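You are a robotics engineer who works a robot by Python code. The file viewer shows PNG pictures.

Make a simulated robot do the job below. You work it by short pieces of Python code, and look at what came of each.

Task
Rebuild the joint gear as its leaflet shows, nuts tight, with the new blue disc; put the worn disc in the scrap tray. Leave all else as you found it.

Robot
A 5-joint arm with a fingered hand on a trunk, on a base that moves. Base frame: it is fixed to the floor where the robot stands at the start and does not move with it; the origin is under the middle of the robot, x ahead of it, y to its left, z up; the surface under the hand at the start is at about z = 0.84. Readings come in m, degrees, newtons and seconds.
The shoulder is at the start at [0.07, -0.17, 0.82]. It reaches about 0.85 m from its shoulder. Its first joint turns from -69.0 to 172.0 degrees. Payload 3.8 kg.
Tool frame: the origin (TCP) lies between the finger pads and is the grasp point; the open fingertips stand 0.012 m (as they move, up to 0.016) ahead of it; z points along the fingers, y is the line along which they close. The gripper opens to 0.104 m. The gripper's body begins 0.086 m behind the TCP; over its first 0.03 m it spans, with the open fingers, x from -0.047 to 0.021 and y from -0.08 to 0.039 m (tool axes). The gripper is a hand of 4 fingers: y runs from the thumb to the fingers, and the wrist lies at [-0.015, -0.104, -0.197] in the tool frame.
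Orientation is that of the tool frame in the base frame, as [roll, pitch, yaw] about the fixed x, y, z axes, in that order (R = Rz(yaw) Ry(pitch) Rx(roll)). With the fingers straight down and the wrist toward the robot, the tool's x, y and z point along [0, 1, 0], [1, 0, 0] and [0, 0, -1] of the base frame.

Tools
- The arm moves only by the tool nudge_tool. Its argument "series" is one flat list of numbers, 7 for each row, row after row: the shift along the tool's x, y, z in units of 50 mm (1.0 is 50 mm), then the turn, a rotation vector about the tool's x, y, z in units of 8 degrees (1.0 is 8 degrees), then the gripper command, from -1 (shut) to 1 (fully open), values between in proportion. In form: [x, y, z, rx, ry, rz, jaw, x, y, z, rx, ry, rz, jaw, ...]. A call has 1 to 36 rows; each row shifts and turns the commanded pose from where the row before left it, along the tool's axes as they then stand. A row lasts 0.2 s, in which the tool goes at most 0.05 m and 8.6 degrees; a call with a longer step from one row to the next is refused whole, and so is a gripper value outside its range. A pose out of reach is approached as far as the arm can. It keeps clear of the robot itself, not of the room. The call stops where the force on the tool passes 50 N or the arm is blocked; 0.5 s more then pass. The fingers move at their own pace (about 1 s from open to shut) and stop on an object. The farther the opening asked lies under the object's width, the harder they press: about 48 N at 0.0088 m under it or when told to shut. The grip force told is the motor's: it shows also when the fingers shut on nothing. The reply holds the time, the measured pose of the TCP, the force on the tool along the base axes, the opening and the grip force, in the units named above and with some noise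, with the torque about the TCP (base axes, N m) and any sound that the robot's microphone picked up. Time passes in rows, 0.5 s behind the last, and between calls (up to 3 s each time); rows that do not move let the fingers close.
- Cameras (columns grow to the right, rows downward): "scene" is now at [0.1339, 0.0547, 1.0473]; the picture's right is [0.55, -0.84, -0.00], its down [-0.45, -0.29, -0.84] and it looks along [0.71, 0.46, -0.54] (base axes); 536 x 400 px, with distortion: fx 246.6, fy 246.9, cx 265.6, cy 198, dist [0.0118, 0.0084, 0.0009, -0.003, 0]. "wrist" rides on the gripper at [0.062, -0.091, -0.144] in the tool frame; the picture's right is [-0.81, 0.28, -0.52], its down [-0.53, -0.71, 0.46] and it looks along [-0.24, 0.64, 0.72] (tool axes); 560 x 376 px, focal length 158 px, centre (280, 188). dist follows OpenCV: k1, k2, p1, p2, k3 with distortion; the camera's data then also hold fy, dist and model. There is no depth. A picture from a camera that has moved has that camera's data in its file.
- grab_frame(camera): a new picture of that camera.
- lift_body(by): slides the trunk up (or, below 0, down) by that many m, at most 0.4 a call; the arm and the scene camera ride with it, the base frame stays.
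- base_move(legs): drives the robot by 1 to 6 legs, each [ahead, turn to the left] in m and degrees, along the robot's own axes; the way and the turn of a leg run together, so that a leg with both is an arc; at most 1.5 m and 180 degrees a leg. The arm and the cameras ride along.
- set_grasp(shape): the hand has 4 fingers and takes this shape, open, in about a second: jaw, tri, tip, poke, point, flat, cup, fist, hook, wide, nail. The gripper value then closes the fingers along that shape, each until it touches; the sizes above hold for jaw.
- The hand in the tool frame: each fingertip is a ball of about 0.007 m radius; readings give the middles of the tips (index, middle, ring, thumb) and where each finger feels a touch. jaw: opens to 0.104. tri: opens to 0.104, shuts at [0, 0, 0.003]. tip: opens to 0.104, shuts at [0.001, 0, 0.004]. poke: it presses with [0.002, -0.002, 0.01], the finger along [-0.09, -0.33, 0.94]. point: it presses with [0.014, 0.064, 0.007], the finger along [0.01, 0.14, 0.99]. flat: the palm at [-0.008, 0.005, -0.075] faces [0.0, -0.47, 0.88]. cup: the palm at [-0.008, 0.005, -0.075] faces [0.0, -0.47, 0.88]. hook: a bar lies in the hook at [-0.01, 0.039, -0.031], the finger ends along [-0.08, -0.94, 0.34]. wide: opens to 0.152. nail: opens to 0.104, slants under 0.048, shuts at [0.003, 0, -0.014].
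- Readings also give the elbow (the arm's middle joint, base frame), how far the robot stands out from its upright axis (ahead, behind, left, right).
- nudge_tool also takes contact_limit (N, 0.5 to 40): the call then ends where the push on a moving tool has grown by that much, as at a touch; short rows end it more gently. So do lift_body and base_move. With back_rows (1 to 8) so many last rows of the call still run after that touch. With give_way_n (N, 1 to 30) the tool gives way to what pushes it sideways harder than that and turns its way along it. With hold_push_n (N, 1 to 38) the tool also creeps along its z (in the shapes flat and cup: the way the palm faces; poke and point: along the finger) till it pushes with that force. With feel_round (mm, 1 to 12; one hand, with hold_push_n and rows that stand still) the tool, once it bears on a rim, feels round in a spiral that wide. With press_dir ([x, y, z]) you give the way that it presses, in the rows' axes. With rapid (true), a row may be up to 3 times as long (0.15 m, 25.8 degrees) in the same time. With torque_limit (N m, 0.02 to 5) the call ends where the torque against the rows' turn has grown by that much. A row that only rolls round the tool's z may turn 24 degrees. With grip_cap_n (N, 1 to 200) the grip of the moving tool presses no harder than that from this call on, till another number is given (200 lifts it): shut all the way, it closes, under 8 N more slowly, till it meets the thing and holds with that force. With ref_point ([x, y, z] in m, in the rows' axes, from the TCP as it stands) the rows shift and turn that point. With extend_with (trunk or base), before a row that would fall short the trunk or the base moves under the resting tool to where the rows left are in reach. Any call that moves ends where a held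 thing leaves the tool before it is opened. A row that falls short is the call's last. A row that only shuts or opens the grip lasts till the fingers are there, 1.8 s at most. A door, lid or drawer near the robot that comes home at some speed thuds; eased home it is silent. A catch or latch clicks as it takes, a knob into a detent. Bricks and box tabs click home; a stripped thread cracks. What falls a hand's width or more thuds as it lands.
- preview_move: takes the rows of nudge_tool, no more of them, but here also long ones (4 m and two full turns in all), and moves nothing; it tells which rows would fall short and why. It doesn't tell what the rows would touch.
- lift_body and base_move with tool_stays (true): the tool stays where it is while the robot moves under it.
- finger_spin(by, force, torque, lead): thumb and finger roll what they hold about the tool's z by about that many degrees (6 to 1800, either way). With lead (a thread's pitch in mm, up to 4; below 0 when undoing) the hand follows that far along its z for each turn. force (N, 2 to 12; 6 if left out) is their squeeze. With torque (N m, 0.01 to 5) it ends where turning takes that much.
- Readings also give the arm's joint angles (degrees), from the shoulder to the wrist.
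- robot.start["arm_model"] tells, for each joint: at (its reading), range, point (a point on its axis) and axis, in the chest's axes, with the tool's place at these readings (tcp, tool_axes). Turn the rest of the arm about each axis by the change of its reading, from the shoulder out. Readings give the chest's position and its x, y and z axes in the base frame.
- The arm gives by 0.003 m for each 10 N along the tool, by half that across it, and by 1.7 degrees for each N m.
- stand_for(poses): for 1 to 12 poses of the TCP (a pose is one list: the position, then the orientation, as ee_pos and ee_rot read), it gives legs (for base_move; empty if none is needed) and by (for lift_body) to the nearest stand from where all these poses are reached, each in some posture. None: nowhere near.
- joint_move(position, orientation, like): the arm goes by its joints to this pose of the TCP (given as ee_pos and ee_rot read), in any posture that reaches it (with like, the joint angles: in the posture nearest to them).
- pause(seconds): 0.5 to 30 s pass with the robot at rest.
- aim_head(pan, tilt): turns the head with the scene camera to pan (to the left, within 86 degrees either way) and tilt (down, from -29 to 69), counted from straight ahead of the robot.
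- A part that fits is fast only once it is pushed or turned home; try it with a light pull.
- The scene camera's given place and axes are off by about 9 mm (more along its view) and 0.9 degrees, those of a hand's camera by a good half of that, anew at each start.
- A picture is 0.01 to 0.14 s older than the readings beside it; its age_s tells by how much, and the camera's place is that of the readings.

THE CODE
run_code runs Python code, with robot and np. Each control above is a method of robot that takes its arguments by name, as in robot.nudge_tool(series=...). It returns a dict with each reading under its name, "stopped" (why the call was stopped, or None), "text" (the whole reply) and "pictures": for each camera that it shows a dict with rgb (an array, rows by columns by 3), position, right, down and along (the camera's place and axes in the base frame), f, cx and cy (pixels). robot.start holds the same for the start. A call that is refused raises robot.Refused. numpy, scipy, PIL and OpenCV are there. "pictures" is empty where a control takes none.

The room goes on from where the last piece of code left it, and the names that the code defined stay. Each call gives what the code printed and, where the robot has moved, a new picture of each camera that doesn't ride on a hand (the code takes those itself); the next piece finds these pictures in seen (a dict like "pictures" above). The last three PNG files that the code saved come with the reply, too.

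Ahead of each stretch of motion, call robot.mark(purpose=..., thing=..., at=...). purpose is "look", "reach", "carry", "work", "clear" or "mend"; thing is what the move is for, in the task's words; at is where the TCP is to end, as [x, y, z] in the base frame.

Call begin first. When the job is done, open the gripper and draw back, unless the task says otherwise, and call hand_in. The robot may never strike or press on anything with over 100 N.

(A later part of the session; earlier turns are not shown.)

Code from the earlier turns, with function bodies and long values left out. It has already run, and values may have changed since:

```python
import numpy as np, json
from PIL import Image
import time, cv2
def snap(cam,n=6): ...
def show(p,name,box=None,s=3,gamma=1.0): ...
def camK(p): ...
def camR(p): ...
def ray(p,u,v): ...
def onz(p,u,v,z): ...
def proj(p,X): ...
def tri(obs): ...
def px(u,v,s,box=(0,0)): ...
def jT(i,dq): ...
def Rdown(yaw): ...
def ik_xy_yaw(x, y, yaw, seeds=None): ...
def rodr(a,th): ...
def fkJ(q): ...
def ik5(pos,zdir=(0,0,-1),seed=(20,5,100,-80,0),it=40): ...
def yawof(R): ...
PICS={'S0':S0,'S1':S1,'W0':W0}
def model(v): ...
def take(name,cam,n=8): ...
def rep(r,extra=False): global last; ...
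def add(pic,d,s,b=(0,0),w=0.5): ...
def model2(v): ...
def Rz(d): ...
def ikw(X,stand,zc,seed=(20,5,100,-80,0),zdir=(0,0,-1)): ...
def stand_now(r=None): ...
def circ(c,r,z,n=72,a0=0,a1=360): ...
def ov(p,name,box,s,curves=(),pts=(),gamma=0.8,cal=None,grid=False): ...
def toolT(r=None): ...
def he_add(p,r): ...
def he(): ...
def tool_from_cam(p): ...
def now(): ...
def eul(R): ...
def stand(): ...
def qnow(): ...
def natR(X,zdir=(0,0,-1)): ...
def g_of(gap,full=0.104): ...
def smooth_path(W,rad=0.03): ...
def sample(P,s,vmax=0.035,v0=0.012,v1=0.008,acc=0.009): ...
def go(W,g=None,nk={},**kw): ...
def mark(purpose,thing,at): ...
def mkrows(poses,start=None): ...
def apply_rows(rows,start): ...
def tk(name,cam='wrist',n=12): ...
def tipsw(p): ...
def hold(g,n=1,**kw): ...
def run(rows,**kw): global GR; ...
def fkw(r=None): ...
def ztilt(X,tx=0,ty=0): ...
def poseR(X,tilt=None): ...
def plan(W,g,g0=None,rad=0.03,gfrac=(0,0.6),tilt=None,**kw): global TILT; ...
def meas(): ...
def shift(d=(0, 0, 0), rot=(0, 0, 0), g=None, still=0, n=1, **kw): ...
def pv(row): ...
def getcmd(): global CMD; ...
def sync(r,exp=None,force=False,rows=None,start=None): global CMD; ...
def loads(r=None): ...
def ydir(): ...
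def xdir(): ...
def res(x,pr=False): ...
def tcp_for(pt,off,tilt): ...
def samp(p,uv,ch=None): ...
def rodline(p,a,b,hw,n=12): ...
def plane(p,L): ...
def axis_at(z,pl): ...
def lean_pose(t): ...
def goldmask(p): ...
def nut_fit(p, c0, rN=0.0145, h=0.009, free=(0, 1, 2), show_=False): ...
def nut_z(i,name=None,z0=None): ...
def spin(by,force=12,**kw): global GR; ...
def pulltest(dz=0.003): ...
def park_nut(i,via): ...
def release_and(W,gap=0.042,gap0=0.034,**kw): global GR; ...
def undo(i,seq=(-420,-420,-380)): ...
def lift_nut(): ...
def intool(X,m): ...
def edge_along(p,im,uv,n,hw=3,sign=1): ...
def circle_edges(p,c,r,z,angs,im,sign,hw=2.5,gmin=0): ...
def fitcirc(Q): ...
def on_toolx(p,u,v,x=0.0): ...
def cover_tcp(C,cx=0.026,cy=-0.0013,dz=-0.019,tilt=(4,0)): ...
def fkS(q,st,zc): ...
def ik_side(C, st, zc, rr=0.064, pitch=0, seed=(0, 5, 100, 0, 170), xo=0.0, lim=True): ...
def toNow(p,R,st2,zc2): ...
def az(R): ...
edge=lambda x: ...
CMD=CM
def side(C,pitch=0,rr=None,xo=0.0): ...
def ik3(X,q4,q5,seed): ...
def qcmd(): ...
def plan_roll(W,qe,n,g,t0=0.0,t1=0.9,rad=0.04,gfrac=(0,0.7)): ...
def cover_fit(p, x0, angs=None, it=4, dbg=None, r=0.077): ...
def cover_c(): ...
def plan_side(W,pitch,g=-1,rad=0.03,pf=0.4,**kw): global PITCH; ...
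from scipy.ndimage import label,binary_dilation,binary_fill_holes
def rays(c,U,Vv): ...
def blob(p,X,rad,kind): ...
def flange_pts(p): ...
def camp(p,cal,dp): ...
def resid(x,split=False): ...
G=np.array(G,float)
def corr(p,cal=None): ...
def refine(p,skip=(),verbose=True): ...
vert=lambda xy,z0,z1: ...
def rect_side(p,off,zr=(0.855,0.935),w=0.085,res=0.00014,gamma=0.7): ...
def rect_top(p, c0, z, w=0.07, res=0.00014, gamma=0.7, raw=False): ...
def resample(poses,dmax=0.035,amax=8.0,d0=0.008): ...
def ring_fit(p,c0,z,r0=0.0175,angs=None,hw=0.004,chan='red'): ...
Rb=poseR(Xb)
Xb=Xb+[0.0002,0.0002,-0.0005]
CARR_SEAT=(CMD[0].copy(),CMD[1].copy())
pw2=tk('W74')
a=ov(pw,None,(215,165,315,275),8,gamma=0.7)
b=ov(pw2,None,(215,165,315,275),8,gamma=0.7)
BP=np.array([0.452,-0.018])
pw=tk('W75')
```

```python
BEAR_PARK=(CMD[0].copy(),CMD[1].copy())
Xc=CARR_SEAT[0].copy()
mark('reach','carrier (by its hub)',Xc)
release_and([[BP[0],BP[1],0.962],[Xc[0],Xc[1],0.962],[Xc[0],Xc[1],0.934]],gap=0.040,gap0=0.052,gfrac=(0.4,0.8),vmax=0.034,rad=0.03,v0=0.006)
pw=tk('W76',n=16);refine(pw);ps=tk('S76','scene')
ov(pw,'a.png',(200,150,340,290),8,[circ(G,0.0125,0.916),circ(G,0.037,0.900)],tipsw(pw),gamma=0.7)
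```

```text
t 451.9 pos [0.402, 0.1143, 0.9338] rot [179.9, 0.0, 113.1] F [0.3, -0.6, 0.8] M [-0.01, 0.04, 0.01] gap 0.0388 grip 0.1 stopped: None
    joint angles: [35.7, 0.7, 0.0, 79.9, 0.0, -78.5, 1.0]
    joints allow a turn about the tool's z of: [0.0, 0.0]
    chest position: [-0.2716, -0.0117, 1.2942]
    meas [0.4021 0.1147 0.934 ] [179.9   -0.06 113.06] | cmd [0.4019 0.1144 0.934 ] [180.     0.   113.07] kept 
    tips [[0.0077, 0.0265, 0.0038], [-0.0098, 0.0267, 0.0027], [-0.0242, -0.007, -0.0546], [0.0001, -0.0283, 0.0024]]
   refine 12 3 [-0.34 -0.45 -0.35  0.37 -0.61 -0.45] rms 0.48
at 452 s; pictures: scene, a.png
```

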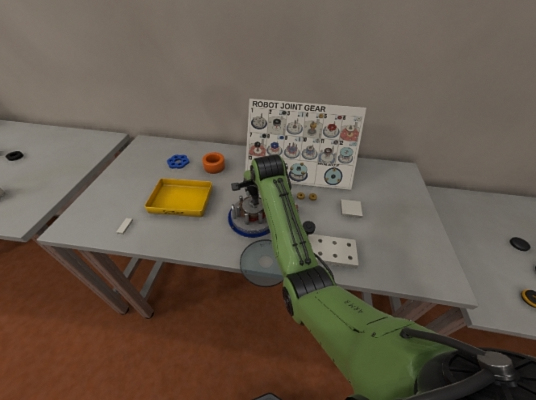

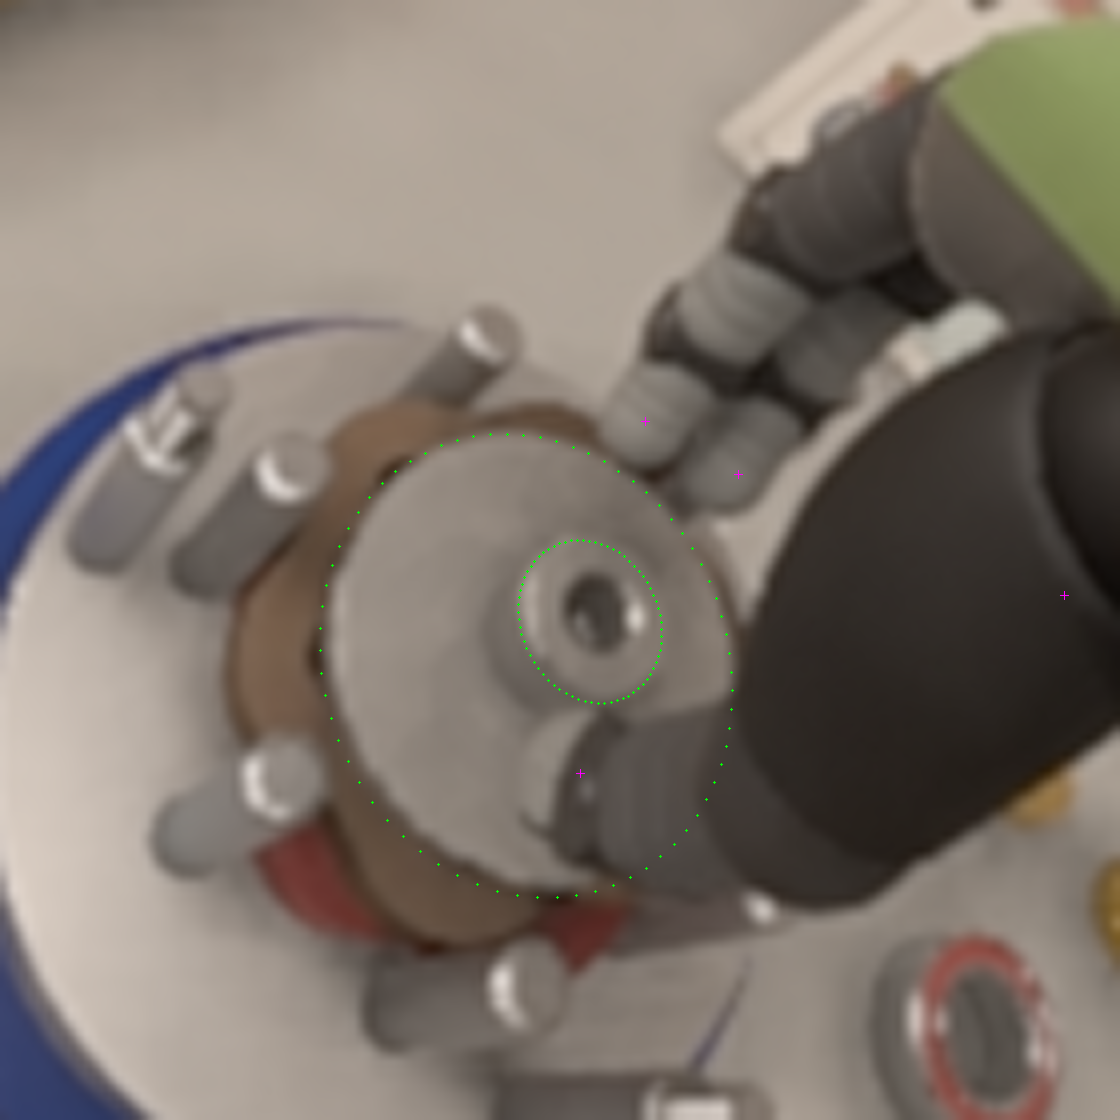

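```python
def hole_c(p,X,rad=0.0055):
    c=corr(p);u=proj(c,X)[0];h=9;x0,y0=int(u[0])-h,int(u[1])-h
    f=cv2.resize(p['rgb'][y0:y0+2*h+1,x0:x0+2*h+1].mean(2),None,fx=6,fy=6,interpolation=cv2.INTER_CUBIC)
    ys,xs=np.mgrid[:f.shape[0],:f.shape[1]];U=(xs+.5)/6-.5+x0;Vv=(ys+.5)/6-.5+y0;d=np.hypot(U-u[0],Vv-u[1])
    lo_=np.percentile(f[d<3.5],30);hi_=np.median(f[(d>6.3)&(d<7.5)]);L,n=label(binary_fill_holes((f<(lo_+hi_)/2)&(d<7.5)));k=np.bincount(L[L>0]).argmax();M=L==k
    return np.array([U[M].mean(),Vv[M].mean()]),np.sqrt(M.sum()/36/np.pi)
for n in ('W71','W72','W73','W76'):
    u,r_=hole_c(PICS[n],[G[0],G[1],0.916]);print(n,np.round(onz(corr(PICS[n]),*u,0.916),4),r_)
Xc=np.array([0.4024,0.1138,0.9142])
go([Xc],g=g_of(0.034),gfrac=(0,0.4),nk=dict(contact_limit=3),vmax=0.005,v0=0.005,v1=0.003)
r=hold(-1,3,grip_cap_n=25);loads()
pw=tk('W77',n=16);refine(pw);CARR_SEAT=(CMD[0].copy(),CMD[1].copy())
mark('carry','carrier (out, to the bench)',[0.405,-0.088,0.885])
go([CMD[0]+[0,0,0.016]],nk=dict(contact_limit=4),vmax=0.004,v0=0.002,v1=0.004);loads()
pw2=tk('W78',n=16);refine(pw2)
a=ov(pw,None,(215,165,315,275),8,gamma=0.7);b=ov(pw2,None,(215,165,315,275),8,gamma=0.7)
Image.fromarray(np.hstack([a,b])).save('a.png')
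```

```text
W71 [0.4018 0.115  0.916 ] 4.121330999133458
W72 [0.4018 0.1153 0.916 ] 4.534039422270515
W73 [0.4036 0.1143 0.916 ] 4.631473799156629
W76 [0.4041 0.1147 0.916 ] 4.250186588954668
t 453.4 pos [0.4021, 0.1142, 0.9144] rot [179.8, 0.0, 113.0] F [1.3, 1.1, 2.1] M [0.02, -0.01, -0.03] gap 0.0334 grip 0.1 stopped: None
    touch: [[0.01, 0.0256, 0.0122], -, -, [0.0041, -0.0292, 0.0119]]
    joint angles: [34.7, 0.8, 0.0, 77.6, 0.0, -75.1, 1.1]
    joints allow a turn about the tool's z of: [0.0, 0.0]
    chest position: [-0.2728, -0.0122, 1.293]
    meas [0.4022 0.114  0.9144] [179.78  -0.03 113.02] | cmd [0.4024 0.1138 0.9142] [180.     0.   112.98] kept 
    tips [[0.0074, 0.0237, 0.0035], [-0.009, 0.0242, 0.0034], [-0.0242, -0.007, -0.0546], [-0.0005, -0.0252, 0.0028]]
t 454.5 pos [0.4023, 0.1142, 0.9142] rot [179.8, 0.0, 113.0] F [-0.2, 0.2, 1.0] M [-0.03, -0.07, 0.0] gap 0.0165 grip 19.6 stopped: None
    mean force: [0.24, -0.04, 2.61]
    touch: [[0.0069, 0.0101, 0.0048], [-0.0051, 0.0116, 0.0095], -, [-0.0003, -0.012, 0.0023]]
    joint angles: [34.7, 0.8, 0.0, 77.6, 0.0, -75.1, 1.1]
    joints allow a turn about the tool's z of: [0.0, 0.0]
    chest position: [-0.2724, -0.012, 1.2929]
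    meas [0.4023 0.1141 0.9144] [179.78  -0.02 113.03] | cmd [0.4024 0.1138 0.9142] [180.     0.   112.98] kept 
    tips [[0.0087, 0.0123, 0.0045], [-0.0092, 0.0149, 0.0034], [-0.0244, -0.0071, -0.0567], [0.0005, -0.0144, 0.0021]]
    tool F [-0.13  0.21 -2.61] tool M [-0.053 -0.055  0.   ]
   refine 12 4 [ 0.14  0.1  -0.5  -0.74 -0.31  0.29] rms 0.38
t 456.2 pos [0.4031, 0.1135, 0.929] rot [179.9, 0.0, 113.0] F [0.2, 1.7, -1.1] M [0.02, -0.03, 0.04] gap 0.0109 grip 25.2 stopped: None
    touch: [[0.0055, 0.0095, 0.0066], [-0.0074, 0.0129, 0.0093], -, [0.0001, -0.0092, 0.0018]]
    joint angles: [35.4, 0.8, 0.0, 79.4, 0.0, -77.7, 1.0]
    joints allow a turn about the tool's z of: [0.0, 0.0]
    chest position: [-0.2705, -0.0112, 1.2925]
    meas [0.4031 0.1142 0.9288] [179.86   0.02 113.04] | cmd [0.4024 0.1138 0.9302] [180.    -0.   112.95] kept 
    tips [[0.0079, 0.0082, 0.0029], [-0.0098, 0.0147, 0.0038], [-0.0252, -0.0037, -0.0661], [0.0, -0.0117, 0.002]]
    tool F [1.49 0.85 1.1 ] tool M [-0.035  0.007 -0.04 ]
   refine 12 3 [ 0.17 -0.6  -0.79  0.04 -0.3   0.74] rms 0.54
at 456 s; pictures: scene, a.png
```

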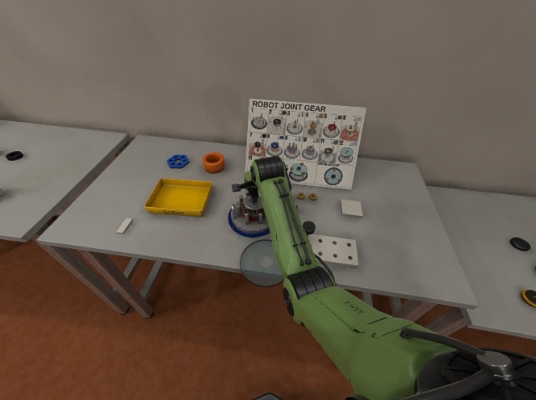

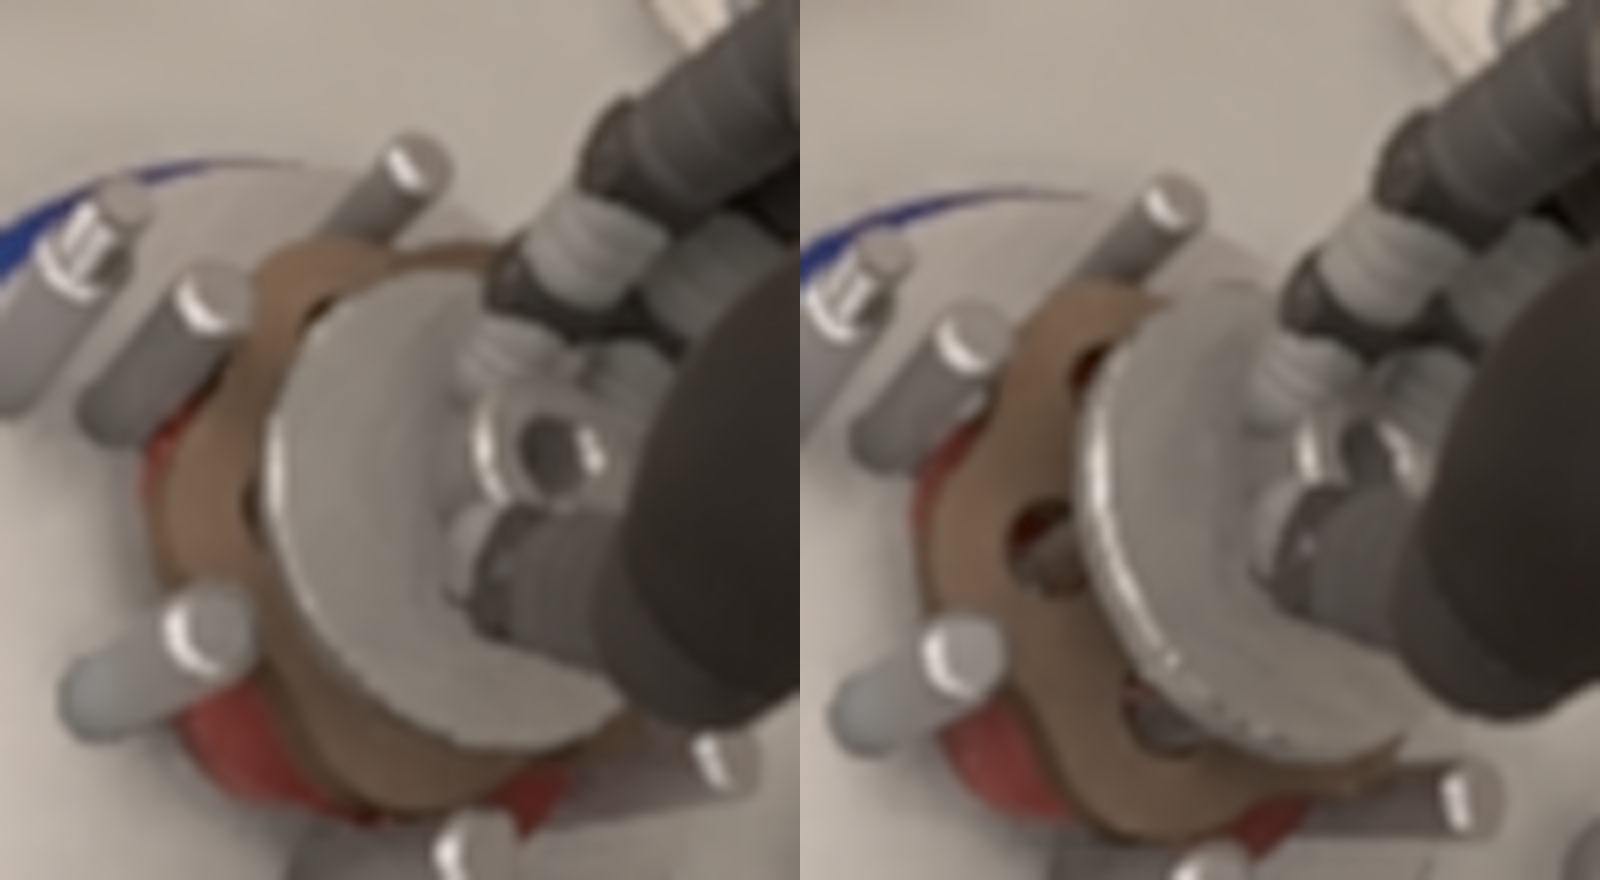

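```python
pw=tk('W79',n=16);refine(pw)
Image.fromarray(np.hstack([rect_top(PICS['W76'],G,0.895,w=0.06,res=0.00016),rect_top(pw,G,0.895,w=0.06,res=0.00016)])).save('a.png')
ov(pw,'b.png',(225,185,315,275),12,[circ(G,0.036,0.902+0.0146),circ(G,0.010,0.916+0.0146)],tipsw(pw),gamma=0.7)
ps=tk('S79','scene',16);show(ps,'c.png',(225,165,285,235),15,0.7)
```

```text
refine 12 4 [ 0.16 -0.63 -0.77 -0.04 -0.26  0.77] rms 0.5
at 456 s; pictures: a.png, b.png, c.png
```

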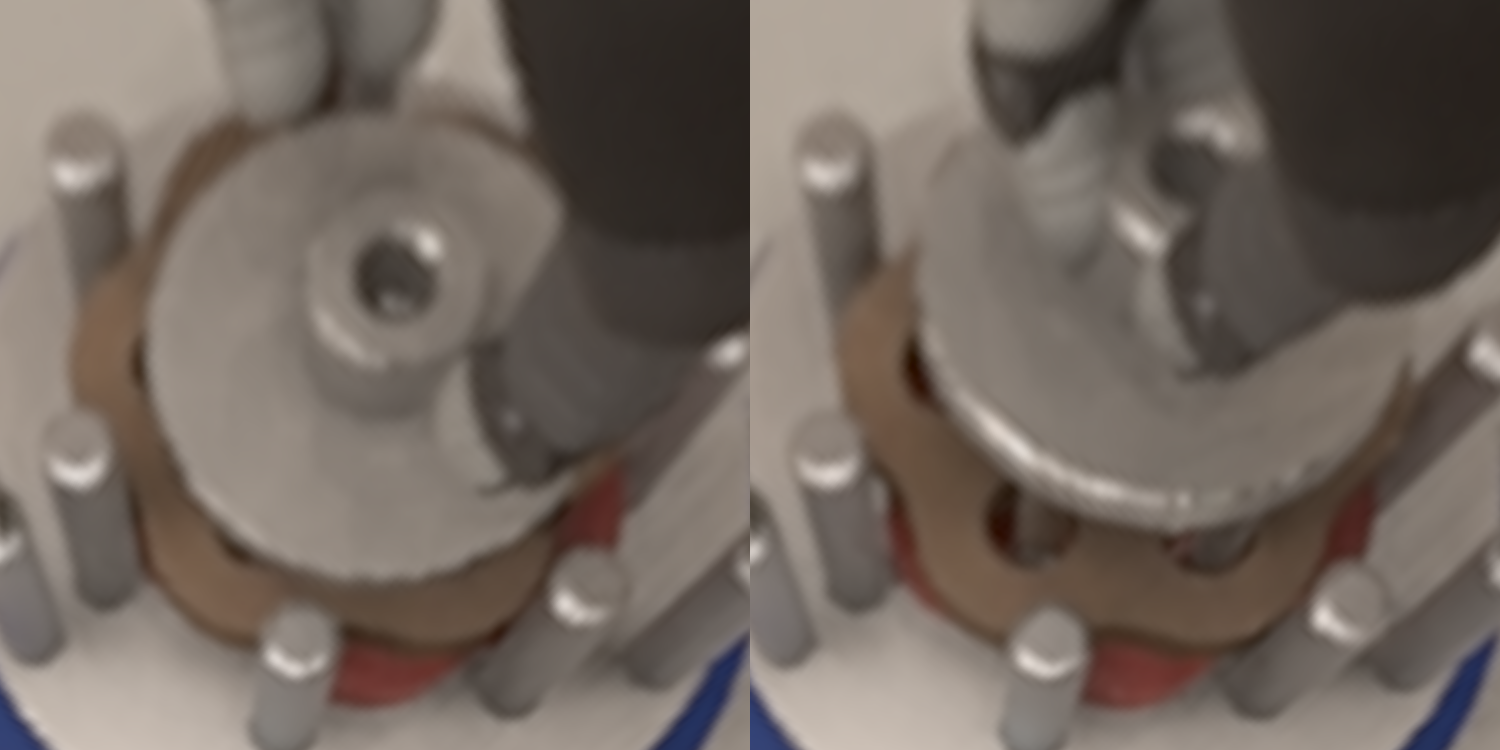

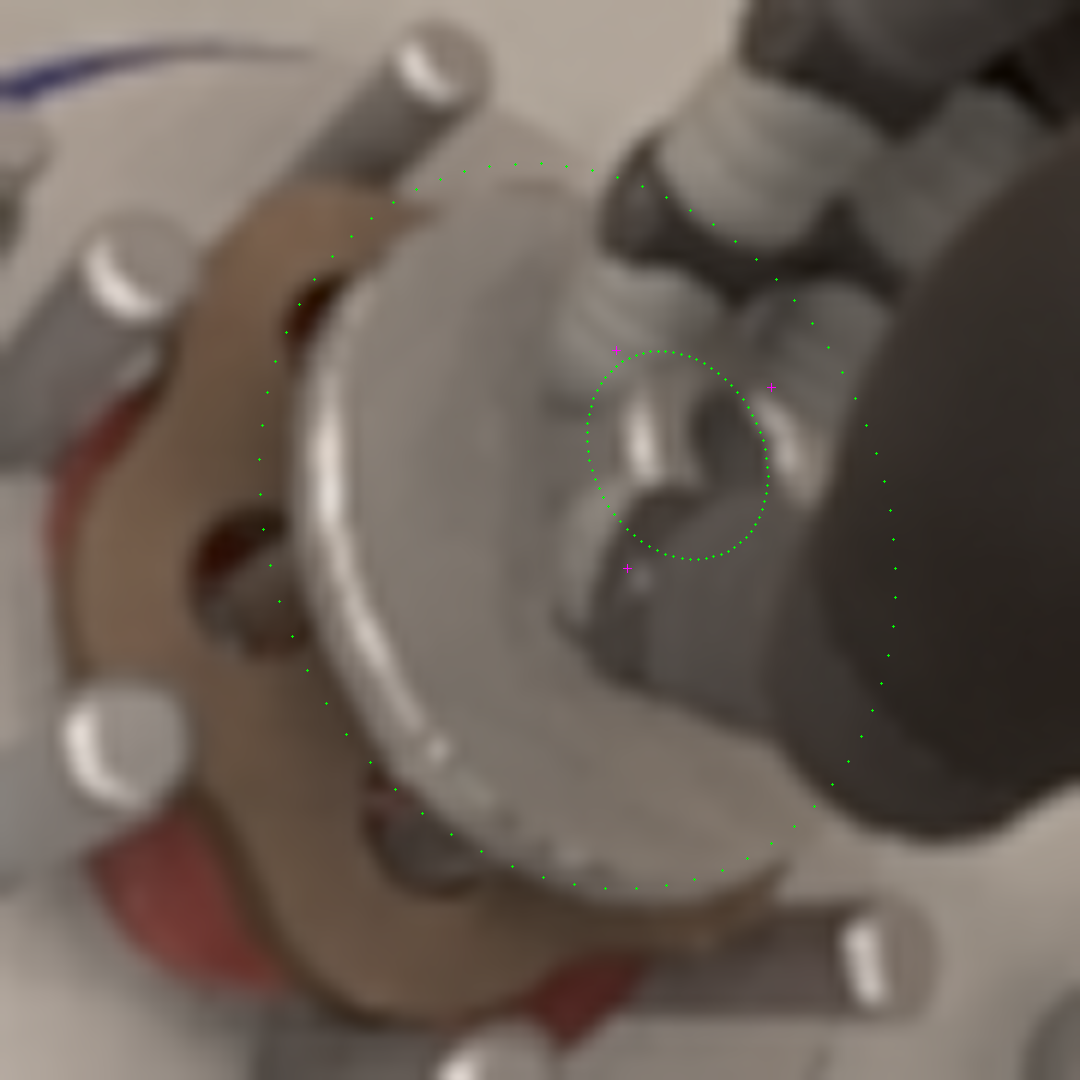

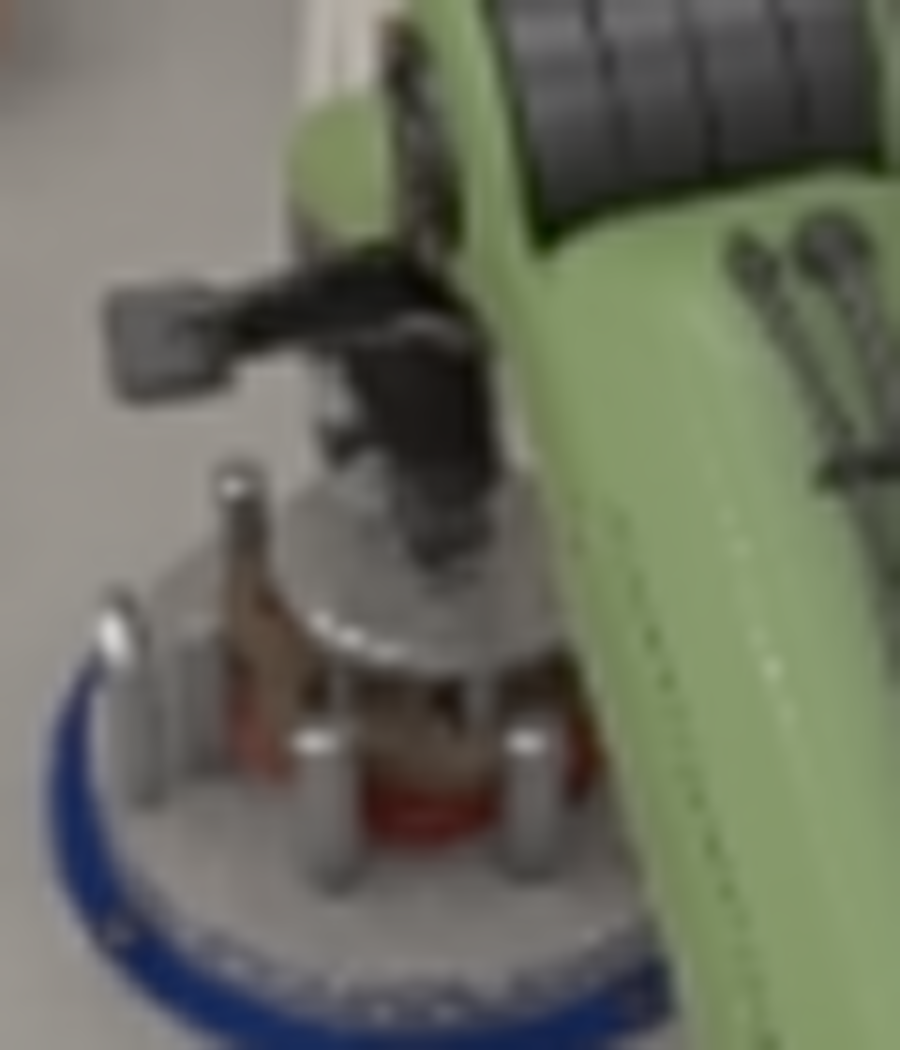

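```python
xd=CMD[1][:,0].copy()
go([CMD[0]+xd*0.003+[0,0,0.003],CMD[0]+xd*0.0035+[0,0,0.018]],nk=dict(contact_limit=4),vmax=0.004,v0=0.003,v1=0.004,rad=0.002);loads()
pw=tk('W80',n=16);refine(pw)
a=ov(PICS['W79'],None,(215,175,315,285),8,gamma=0.7);b=ov(pw,None,(215,175,315,285),8,gamma=0.7)
Image.fromarray(np.hstack([a,b])).save('a.png')
ps=tk('S80','scene',16);show(ps,'c.png',(225,165,285,235),15,0.7)
```

```text
t 457.7 pos [0.4004, 0.1175, 0.9465] rot [179.8, 0.0, 113.5] F [-0.6, 0.3, -1.1] M [0.01, 0.0, 0.0] gap 0.0087 grip 24.9 stopped: None
    touch: [[0.0052, 0.0073, 0.0066], [-0.0047, 0.0127, 0.0055], -, [0.0024, -0.01, 0.0029]]
    joint angles: [36.7, 0.5, 0.0, 81.1, 0.0, -80.7, 0.6]
    joints allow a turn about the tool's z of: [0.0, 0.0]
    chest position: [-0.2705, -0.0113, 1.2925]
    meas [0.4013 0.1171 0.9472] [179.83  -0.01 113.48] | cmd [0.401  0.117  0.9482] [180.    0.  113.5] kept 
    tips [[0.0088, 0.0057, 0.0031], [-0.0058, 0.0152, 0.0047], [-0.0254, -0.0043, -0.0662], [0.0028, -0.0104, 0.0022]]
    tool F [ 0.51 -0.43  1.1 ] tool M [-0.004  0.009  0.   ]
   refine 14 4 [ 0.29  0.65 -1.13 -0.75 -0.13 -1.09] rms 0.67
at 458 s; pictures: scene, a.png, c.png
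```

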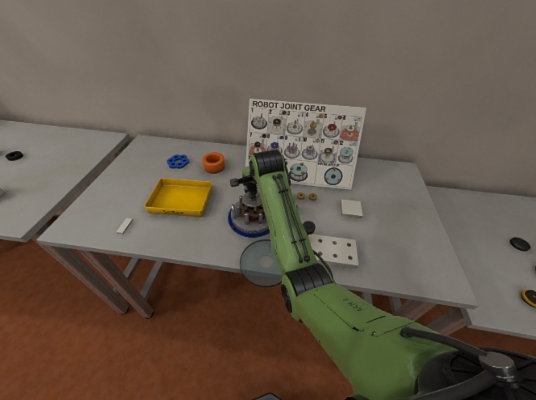

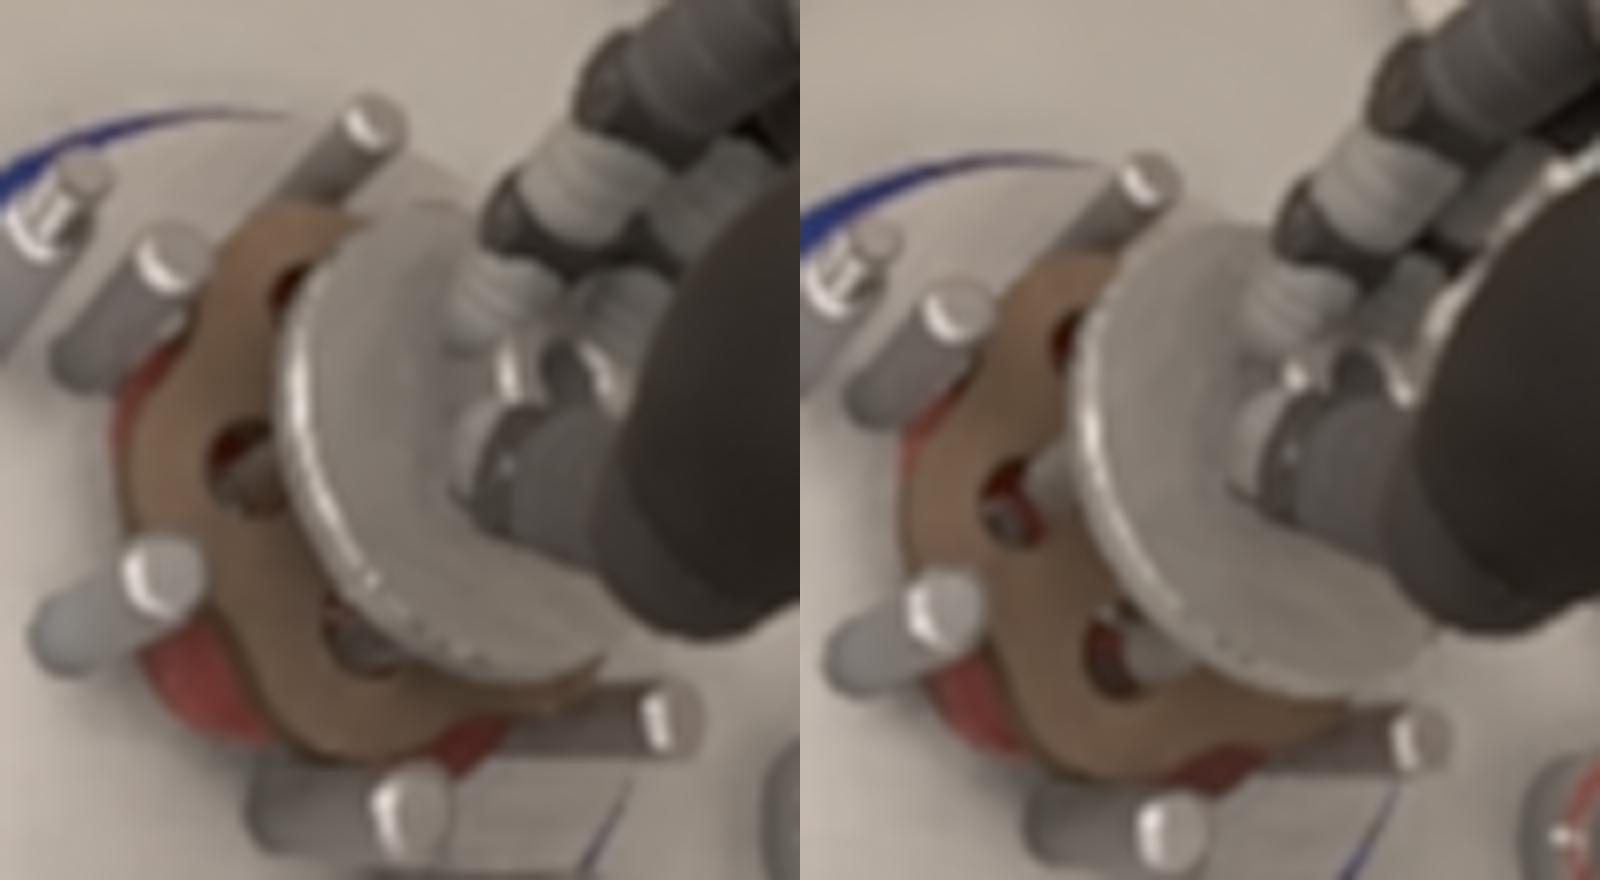

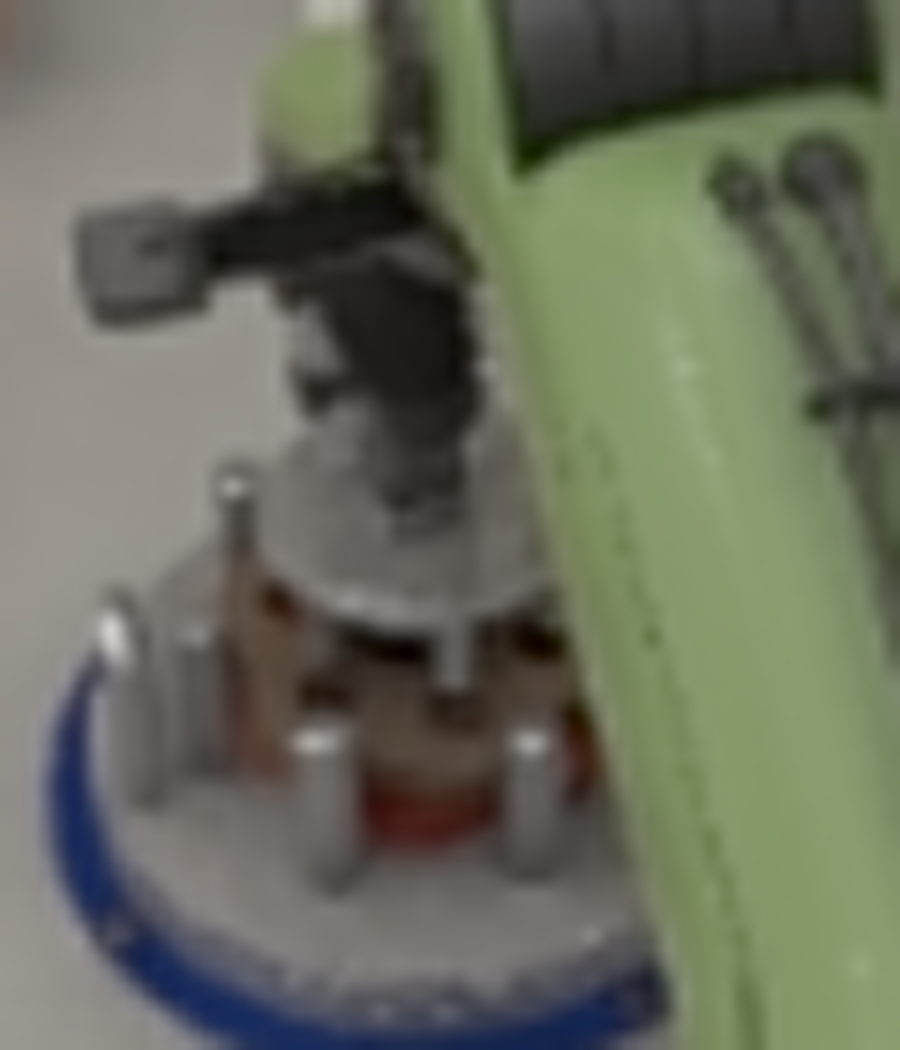

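```python
go([CMD[0]+[0,0,0.008]],nk=dict(grip_cap_n=11),vmax=0.003,v0=0.003,v1=0.003);loads()
pw=tk('W81',n=12);refine(pw)
a=ov(PICS['W80'],None,(215,175,315,285),8,gamma=0.7);b=ov(pw,None,(215,175,315,285),8,gamma=0.7)
Image.fromarray(np.hstack([a,b])).save('a.png')
```

```text
t 458.7 pos [0.4008, 0.1157, 0.953] rot [179.8, 0.0, 113.5] F [0.1, 1.1, -0.4] M [0.03, 0.01, 0.0] gap 0.0 grip 7.2 stopped: stopped in row 3: the held thing left the tool; the commanded pose is now the measured one
    joint angles: [36.9, 0.5, 0.0, 81.7, 0.0, -81.4, 0.6]
    joints allow a turn about the tool's z of: [0.0, 0.0]
    chest position: [-0.2708, -0.0113, 1.2925]
    stopped in row 3: the held thing left the tool; the commanded pose is now the measured one
    meas [0.4014 0.1168 0.9525] [179.83  -0.01 113.49] | cmd [0.4009 0.1171 0.952 ] [179.88  -0.01 113.51] read 
    tips [[0.0095, 0.0041, 0.0039], [-0.0081, 0.0053, 0.0035], [-0.025, -0.0065, -0.0546], [-0.0002, -0.0058, 0.0029]]
    tool F [0.97 0.53 0.4 ] tool M [-0.003  0.031  0.   ]
   refine 12 4 [-0.17 -0.36 -0.88  0.14 -0.58 -0.27] rms 0.5
at 459 s; pictures: scene, a.png
```

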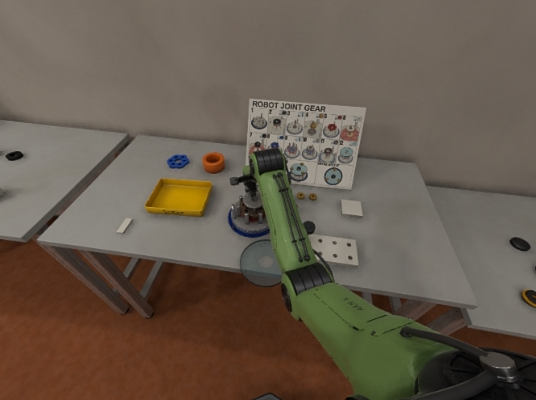

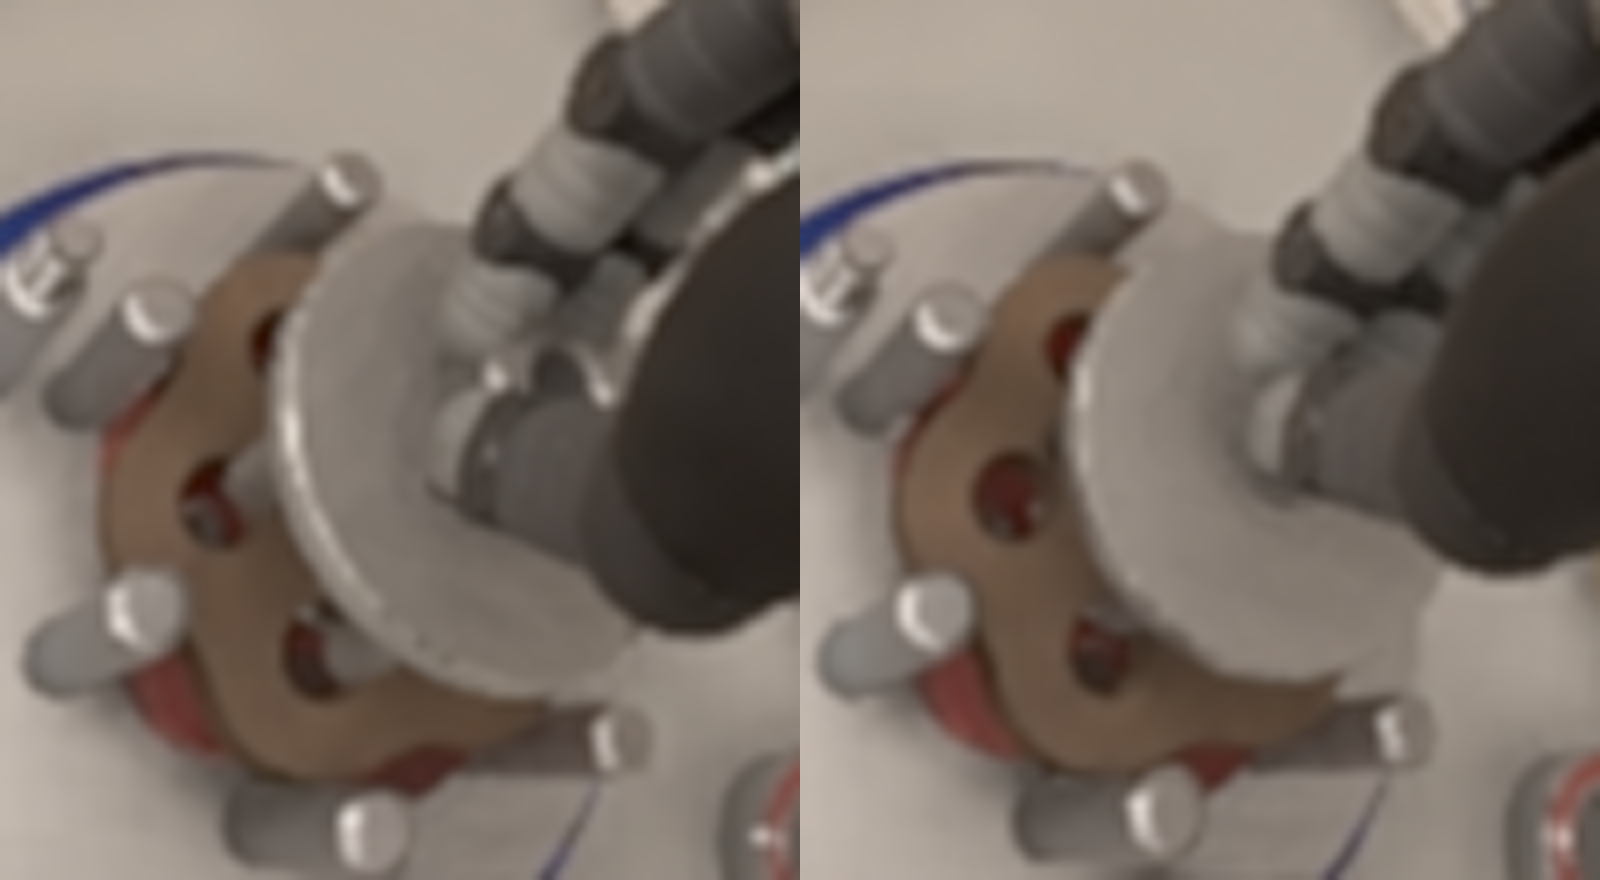

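```python
ps=tk('S81','scene',16)
mark('mend','carrier (slipped onto the worn disc): grip anew',[0.405,0.107,0.968])
go([CMD[0]+[0.003,-0.008,0.008],CMD[0]+[0.004,-0.010,0.018]],g=g_of(0.03),gfrac=(0.5,1),vmax=0.008,v0=0.004,rad=0.004) if False else None
go([CMD[0]+[0,0,0.018]],g=-1,vmax=0.008,v0=0.005)
r=rep(robot.set_grasp(shape='tip'));GR=1.0
pw=tk('W82',n=16);refine(pw);ps2=tk('S82','scene',16)
ov(pw,'a.png',(205,165,335,295),9,[],tipsw(pw),gamma=0.7)
a=ov(ps,None,(225,165,285,235),12,gamma=0.7);b=ov(ps2,None,(225,165,285,235),12,gamma=0.7)
Image.fromarray(np.hstack([a,b])).save('c.png')
```

```text
t 459.8 pos [0.4024, 0.1167, 0.9696] rot [179.7, 0.0, 113.5] F [0.3, 0.4, -0.4] M [0.01, -0.01, -0.02] gap 0.0 grip 10.7 stopped: None
    joint angles: [38.3, 0.5, 0.0, 83.0, 0.0, -84.2, 0.6]
    joints allow a turn about the tool's z of: [0.0, 0.0]
    chest position: [-0.2708, -0.0114, 1.2925]
    meas [0.402  0.1176 0.9697] [179.79  -0.01 113.47] | cmd [0.4009 0.1171 0.97  ] [180.    0.  113.5] kept 
    tips [[0.0092, 0.002, 0.0038], [-0.01, 0.0028, 0.0028], [-0.0251, -0.007, -0.0639], [0.0005, -0.0024, 0.002]]
t 460.7 pos [0.4004, 0.1169, 0.9704] rot [179.8, 0.0, 113.5] F [-0.3, 0.5, 0.0] M [0.03, -0.03, 0.01] gap 0.097 grip 0.0 stopped: None
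    joint angles: [38.3, 0.5, 0.0, 83.0, 0.0, -84.1, 0.6]
    chest position: [-0.2708, -0.0114, 1.2925]
   refine 14 4 [ 0.63 -0.35 -0.92 -0.23  0.09  0.77] rms 0.54
at 461 s; pictures: scene, a.png, c.png
```

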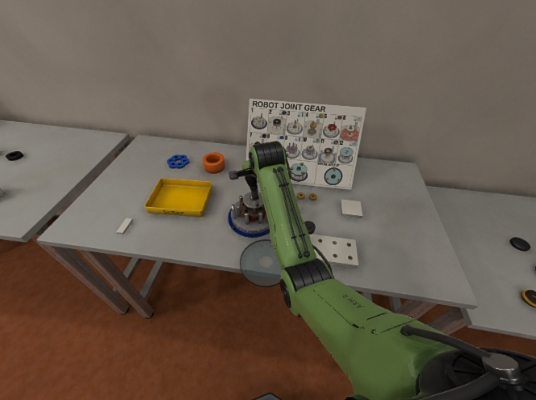

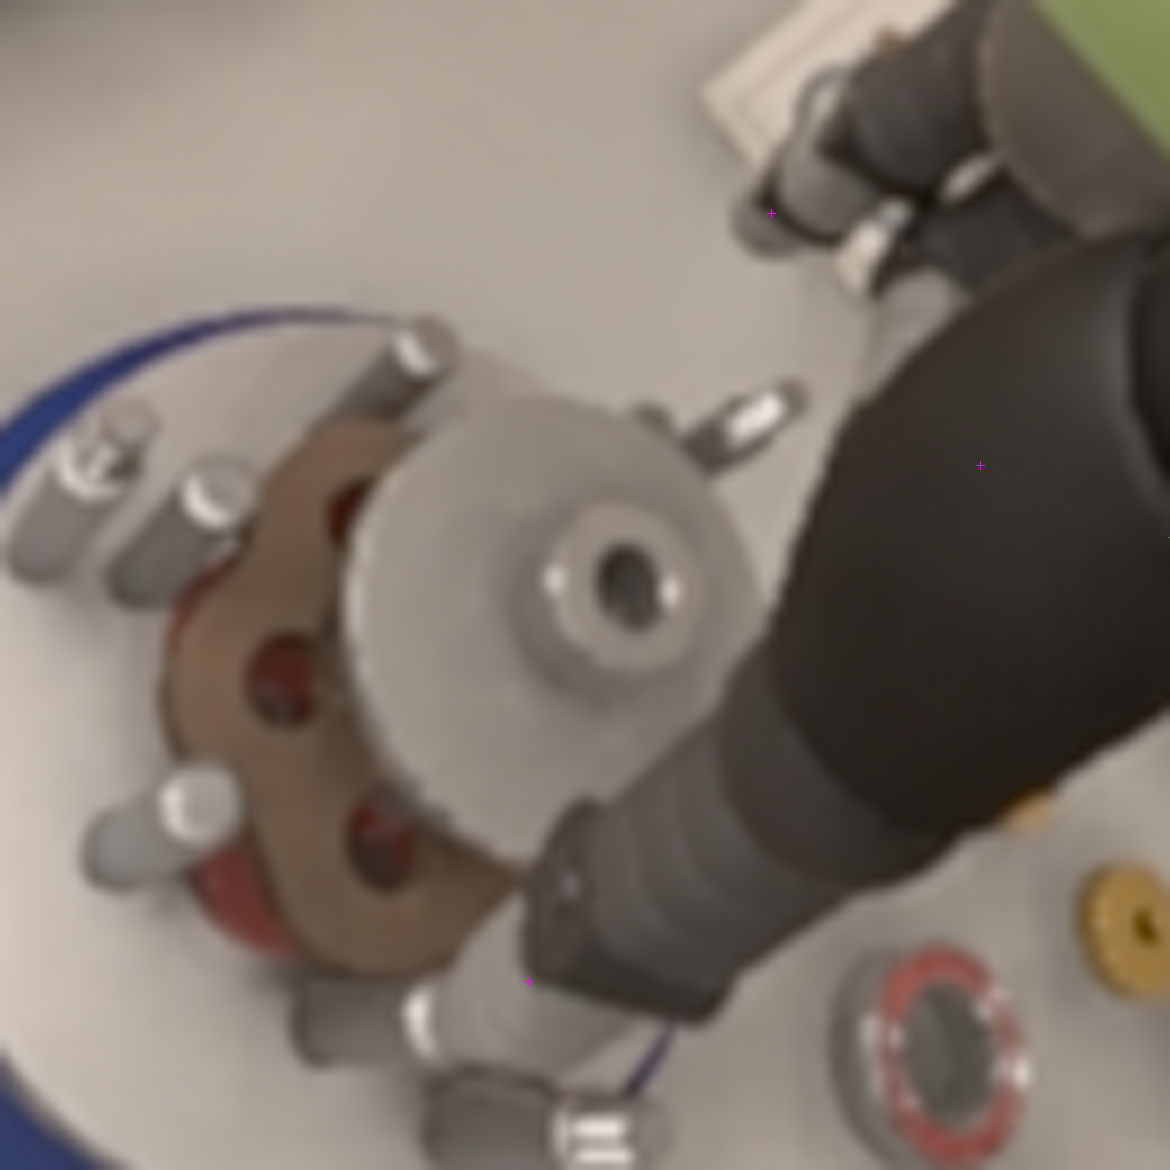

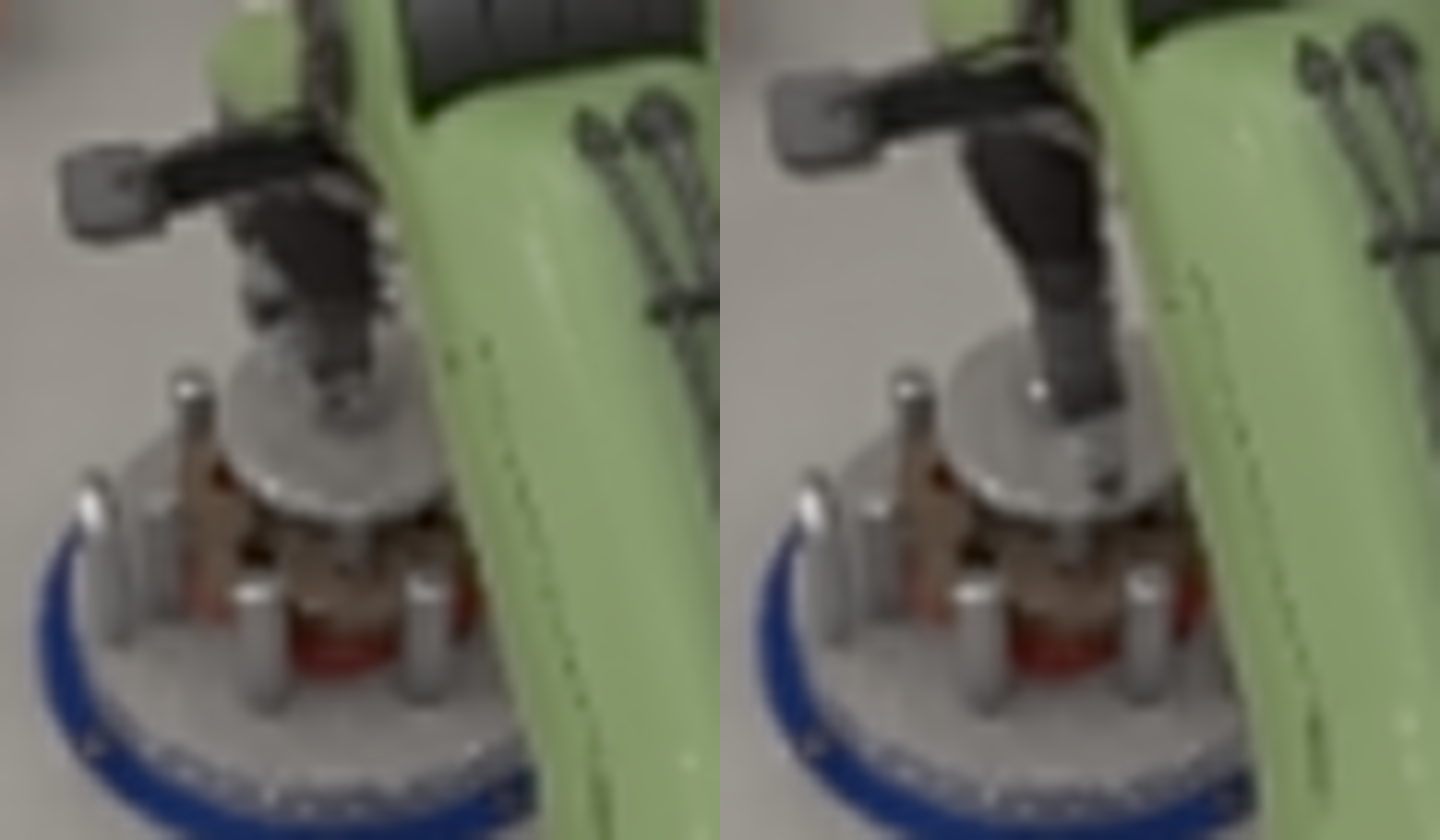

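```python
refine(PICS['S81']);refine(PICS['S82'])
cw=corr(pw);u,r_=hole_c(pw,onz(cw,274.6,229.6,0.94));print(u,r_)
X,e=tri([(cw,*u),(corr(PICS['S81']),225+335/12-.46,165+398/12-.46)]);print(X,e)
for z in (0.935,0.94,0.945): print(onz(cw,*u,z))
def flange_edges(p,c0,z,angs,sign,r=0.036,hw=3):
    E=circle_edges(p,np.array(c0[:2]),r,z,angs,p['rgb'].mean(2),sign,hw=hw,gmin=2);cc=corr(p);return np.array([onz(cc,*e,z)[:2] for e in E]),E
# reference: seated
Q,E=flange_edges(PICS['W76'],[0.403,0.1145],0.902,np.r_[np.arange(40,225,6)],-1);print('W76',fitcirc(Q))
for z in (0.920,0.925,0.930):
    c0=onz(cw,*u,z+0.014);Q,E=flange_edges(pw,c0,z,np.arange(75,205,6),-1);print(z,c0,fitcirc(Q))
z=0.925;c0=onz(cw,*u,z+0.014)
ov(pw,'a.png',(225,190,315,280),12,[circ(c0,0.036,z),circ(c0,0.0125,z+0.014),circ(c0,0.0125,z)],gamma=0.7)
ov(PICS['S81'],'b.png',(225,175,285,225),18,[circ(c0,0.036,z),circ(c0,0.0125,z+0.014,24)],gamma=0.7)
```

```text
refine 8 9 [ 0.13 -0.02 -0.09  0.26  0.07  0.04] rms 0.28
   refine 8 9 [ 0.12 -0.02 -0.09  0.29  0.05  0.06] rms 0.29
[274.2797 229.7109] 4.13311390582574
[0.4116 0.1126 0.9284] [array([-2.9,  0.3]), array([ 0.8, -0.9])]
[0.4112 0.1111 0.935 ]
[0.408 0.112 0.94 ]
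[0.4047 0.1129 0.945 ]
W76 (array([0.4027, 0.1146, 0.0358]), np.float64(0.00026074931015985766))
0.92 [0.4118 0.111  0.934 ] (array([0.4083, 0.113 , 0.0345]), np.float64(0.0005049775516841768))
0.925 [0.4086 0.1118 0.939 ] (array([0.4059, 0.1135, 0.034 ]), np.float64(0.0009912900759144112))
0.93 [0.4054 0.1127 0.944 ] (array([0.4096, 0.1118, 0.0397]), np.float64(0.0009929772133397134))
at 461 s; pictures: a.png, b.png
```

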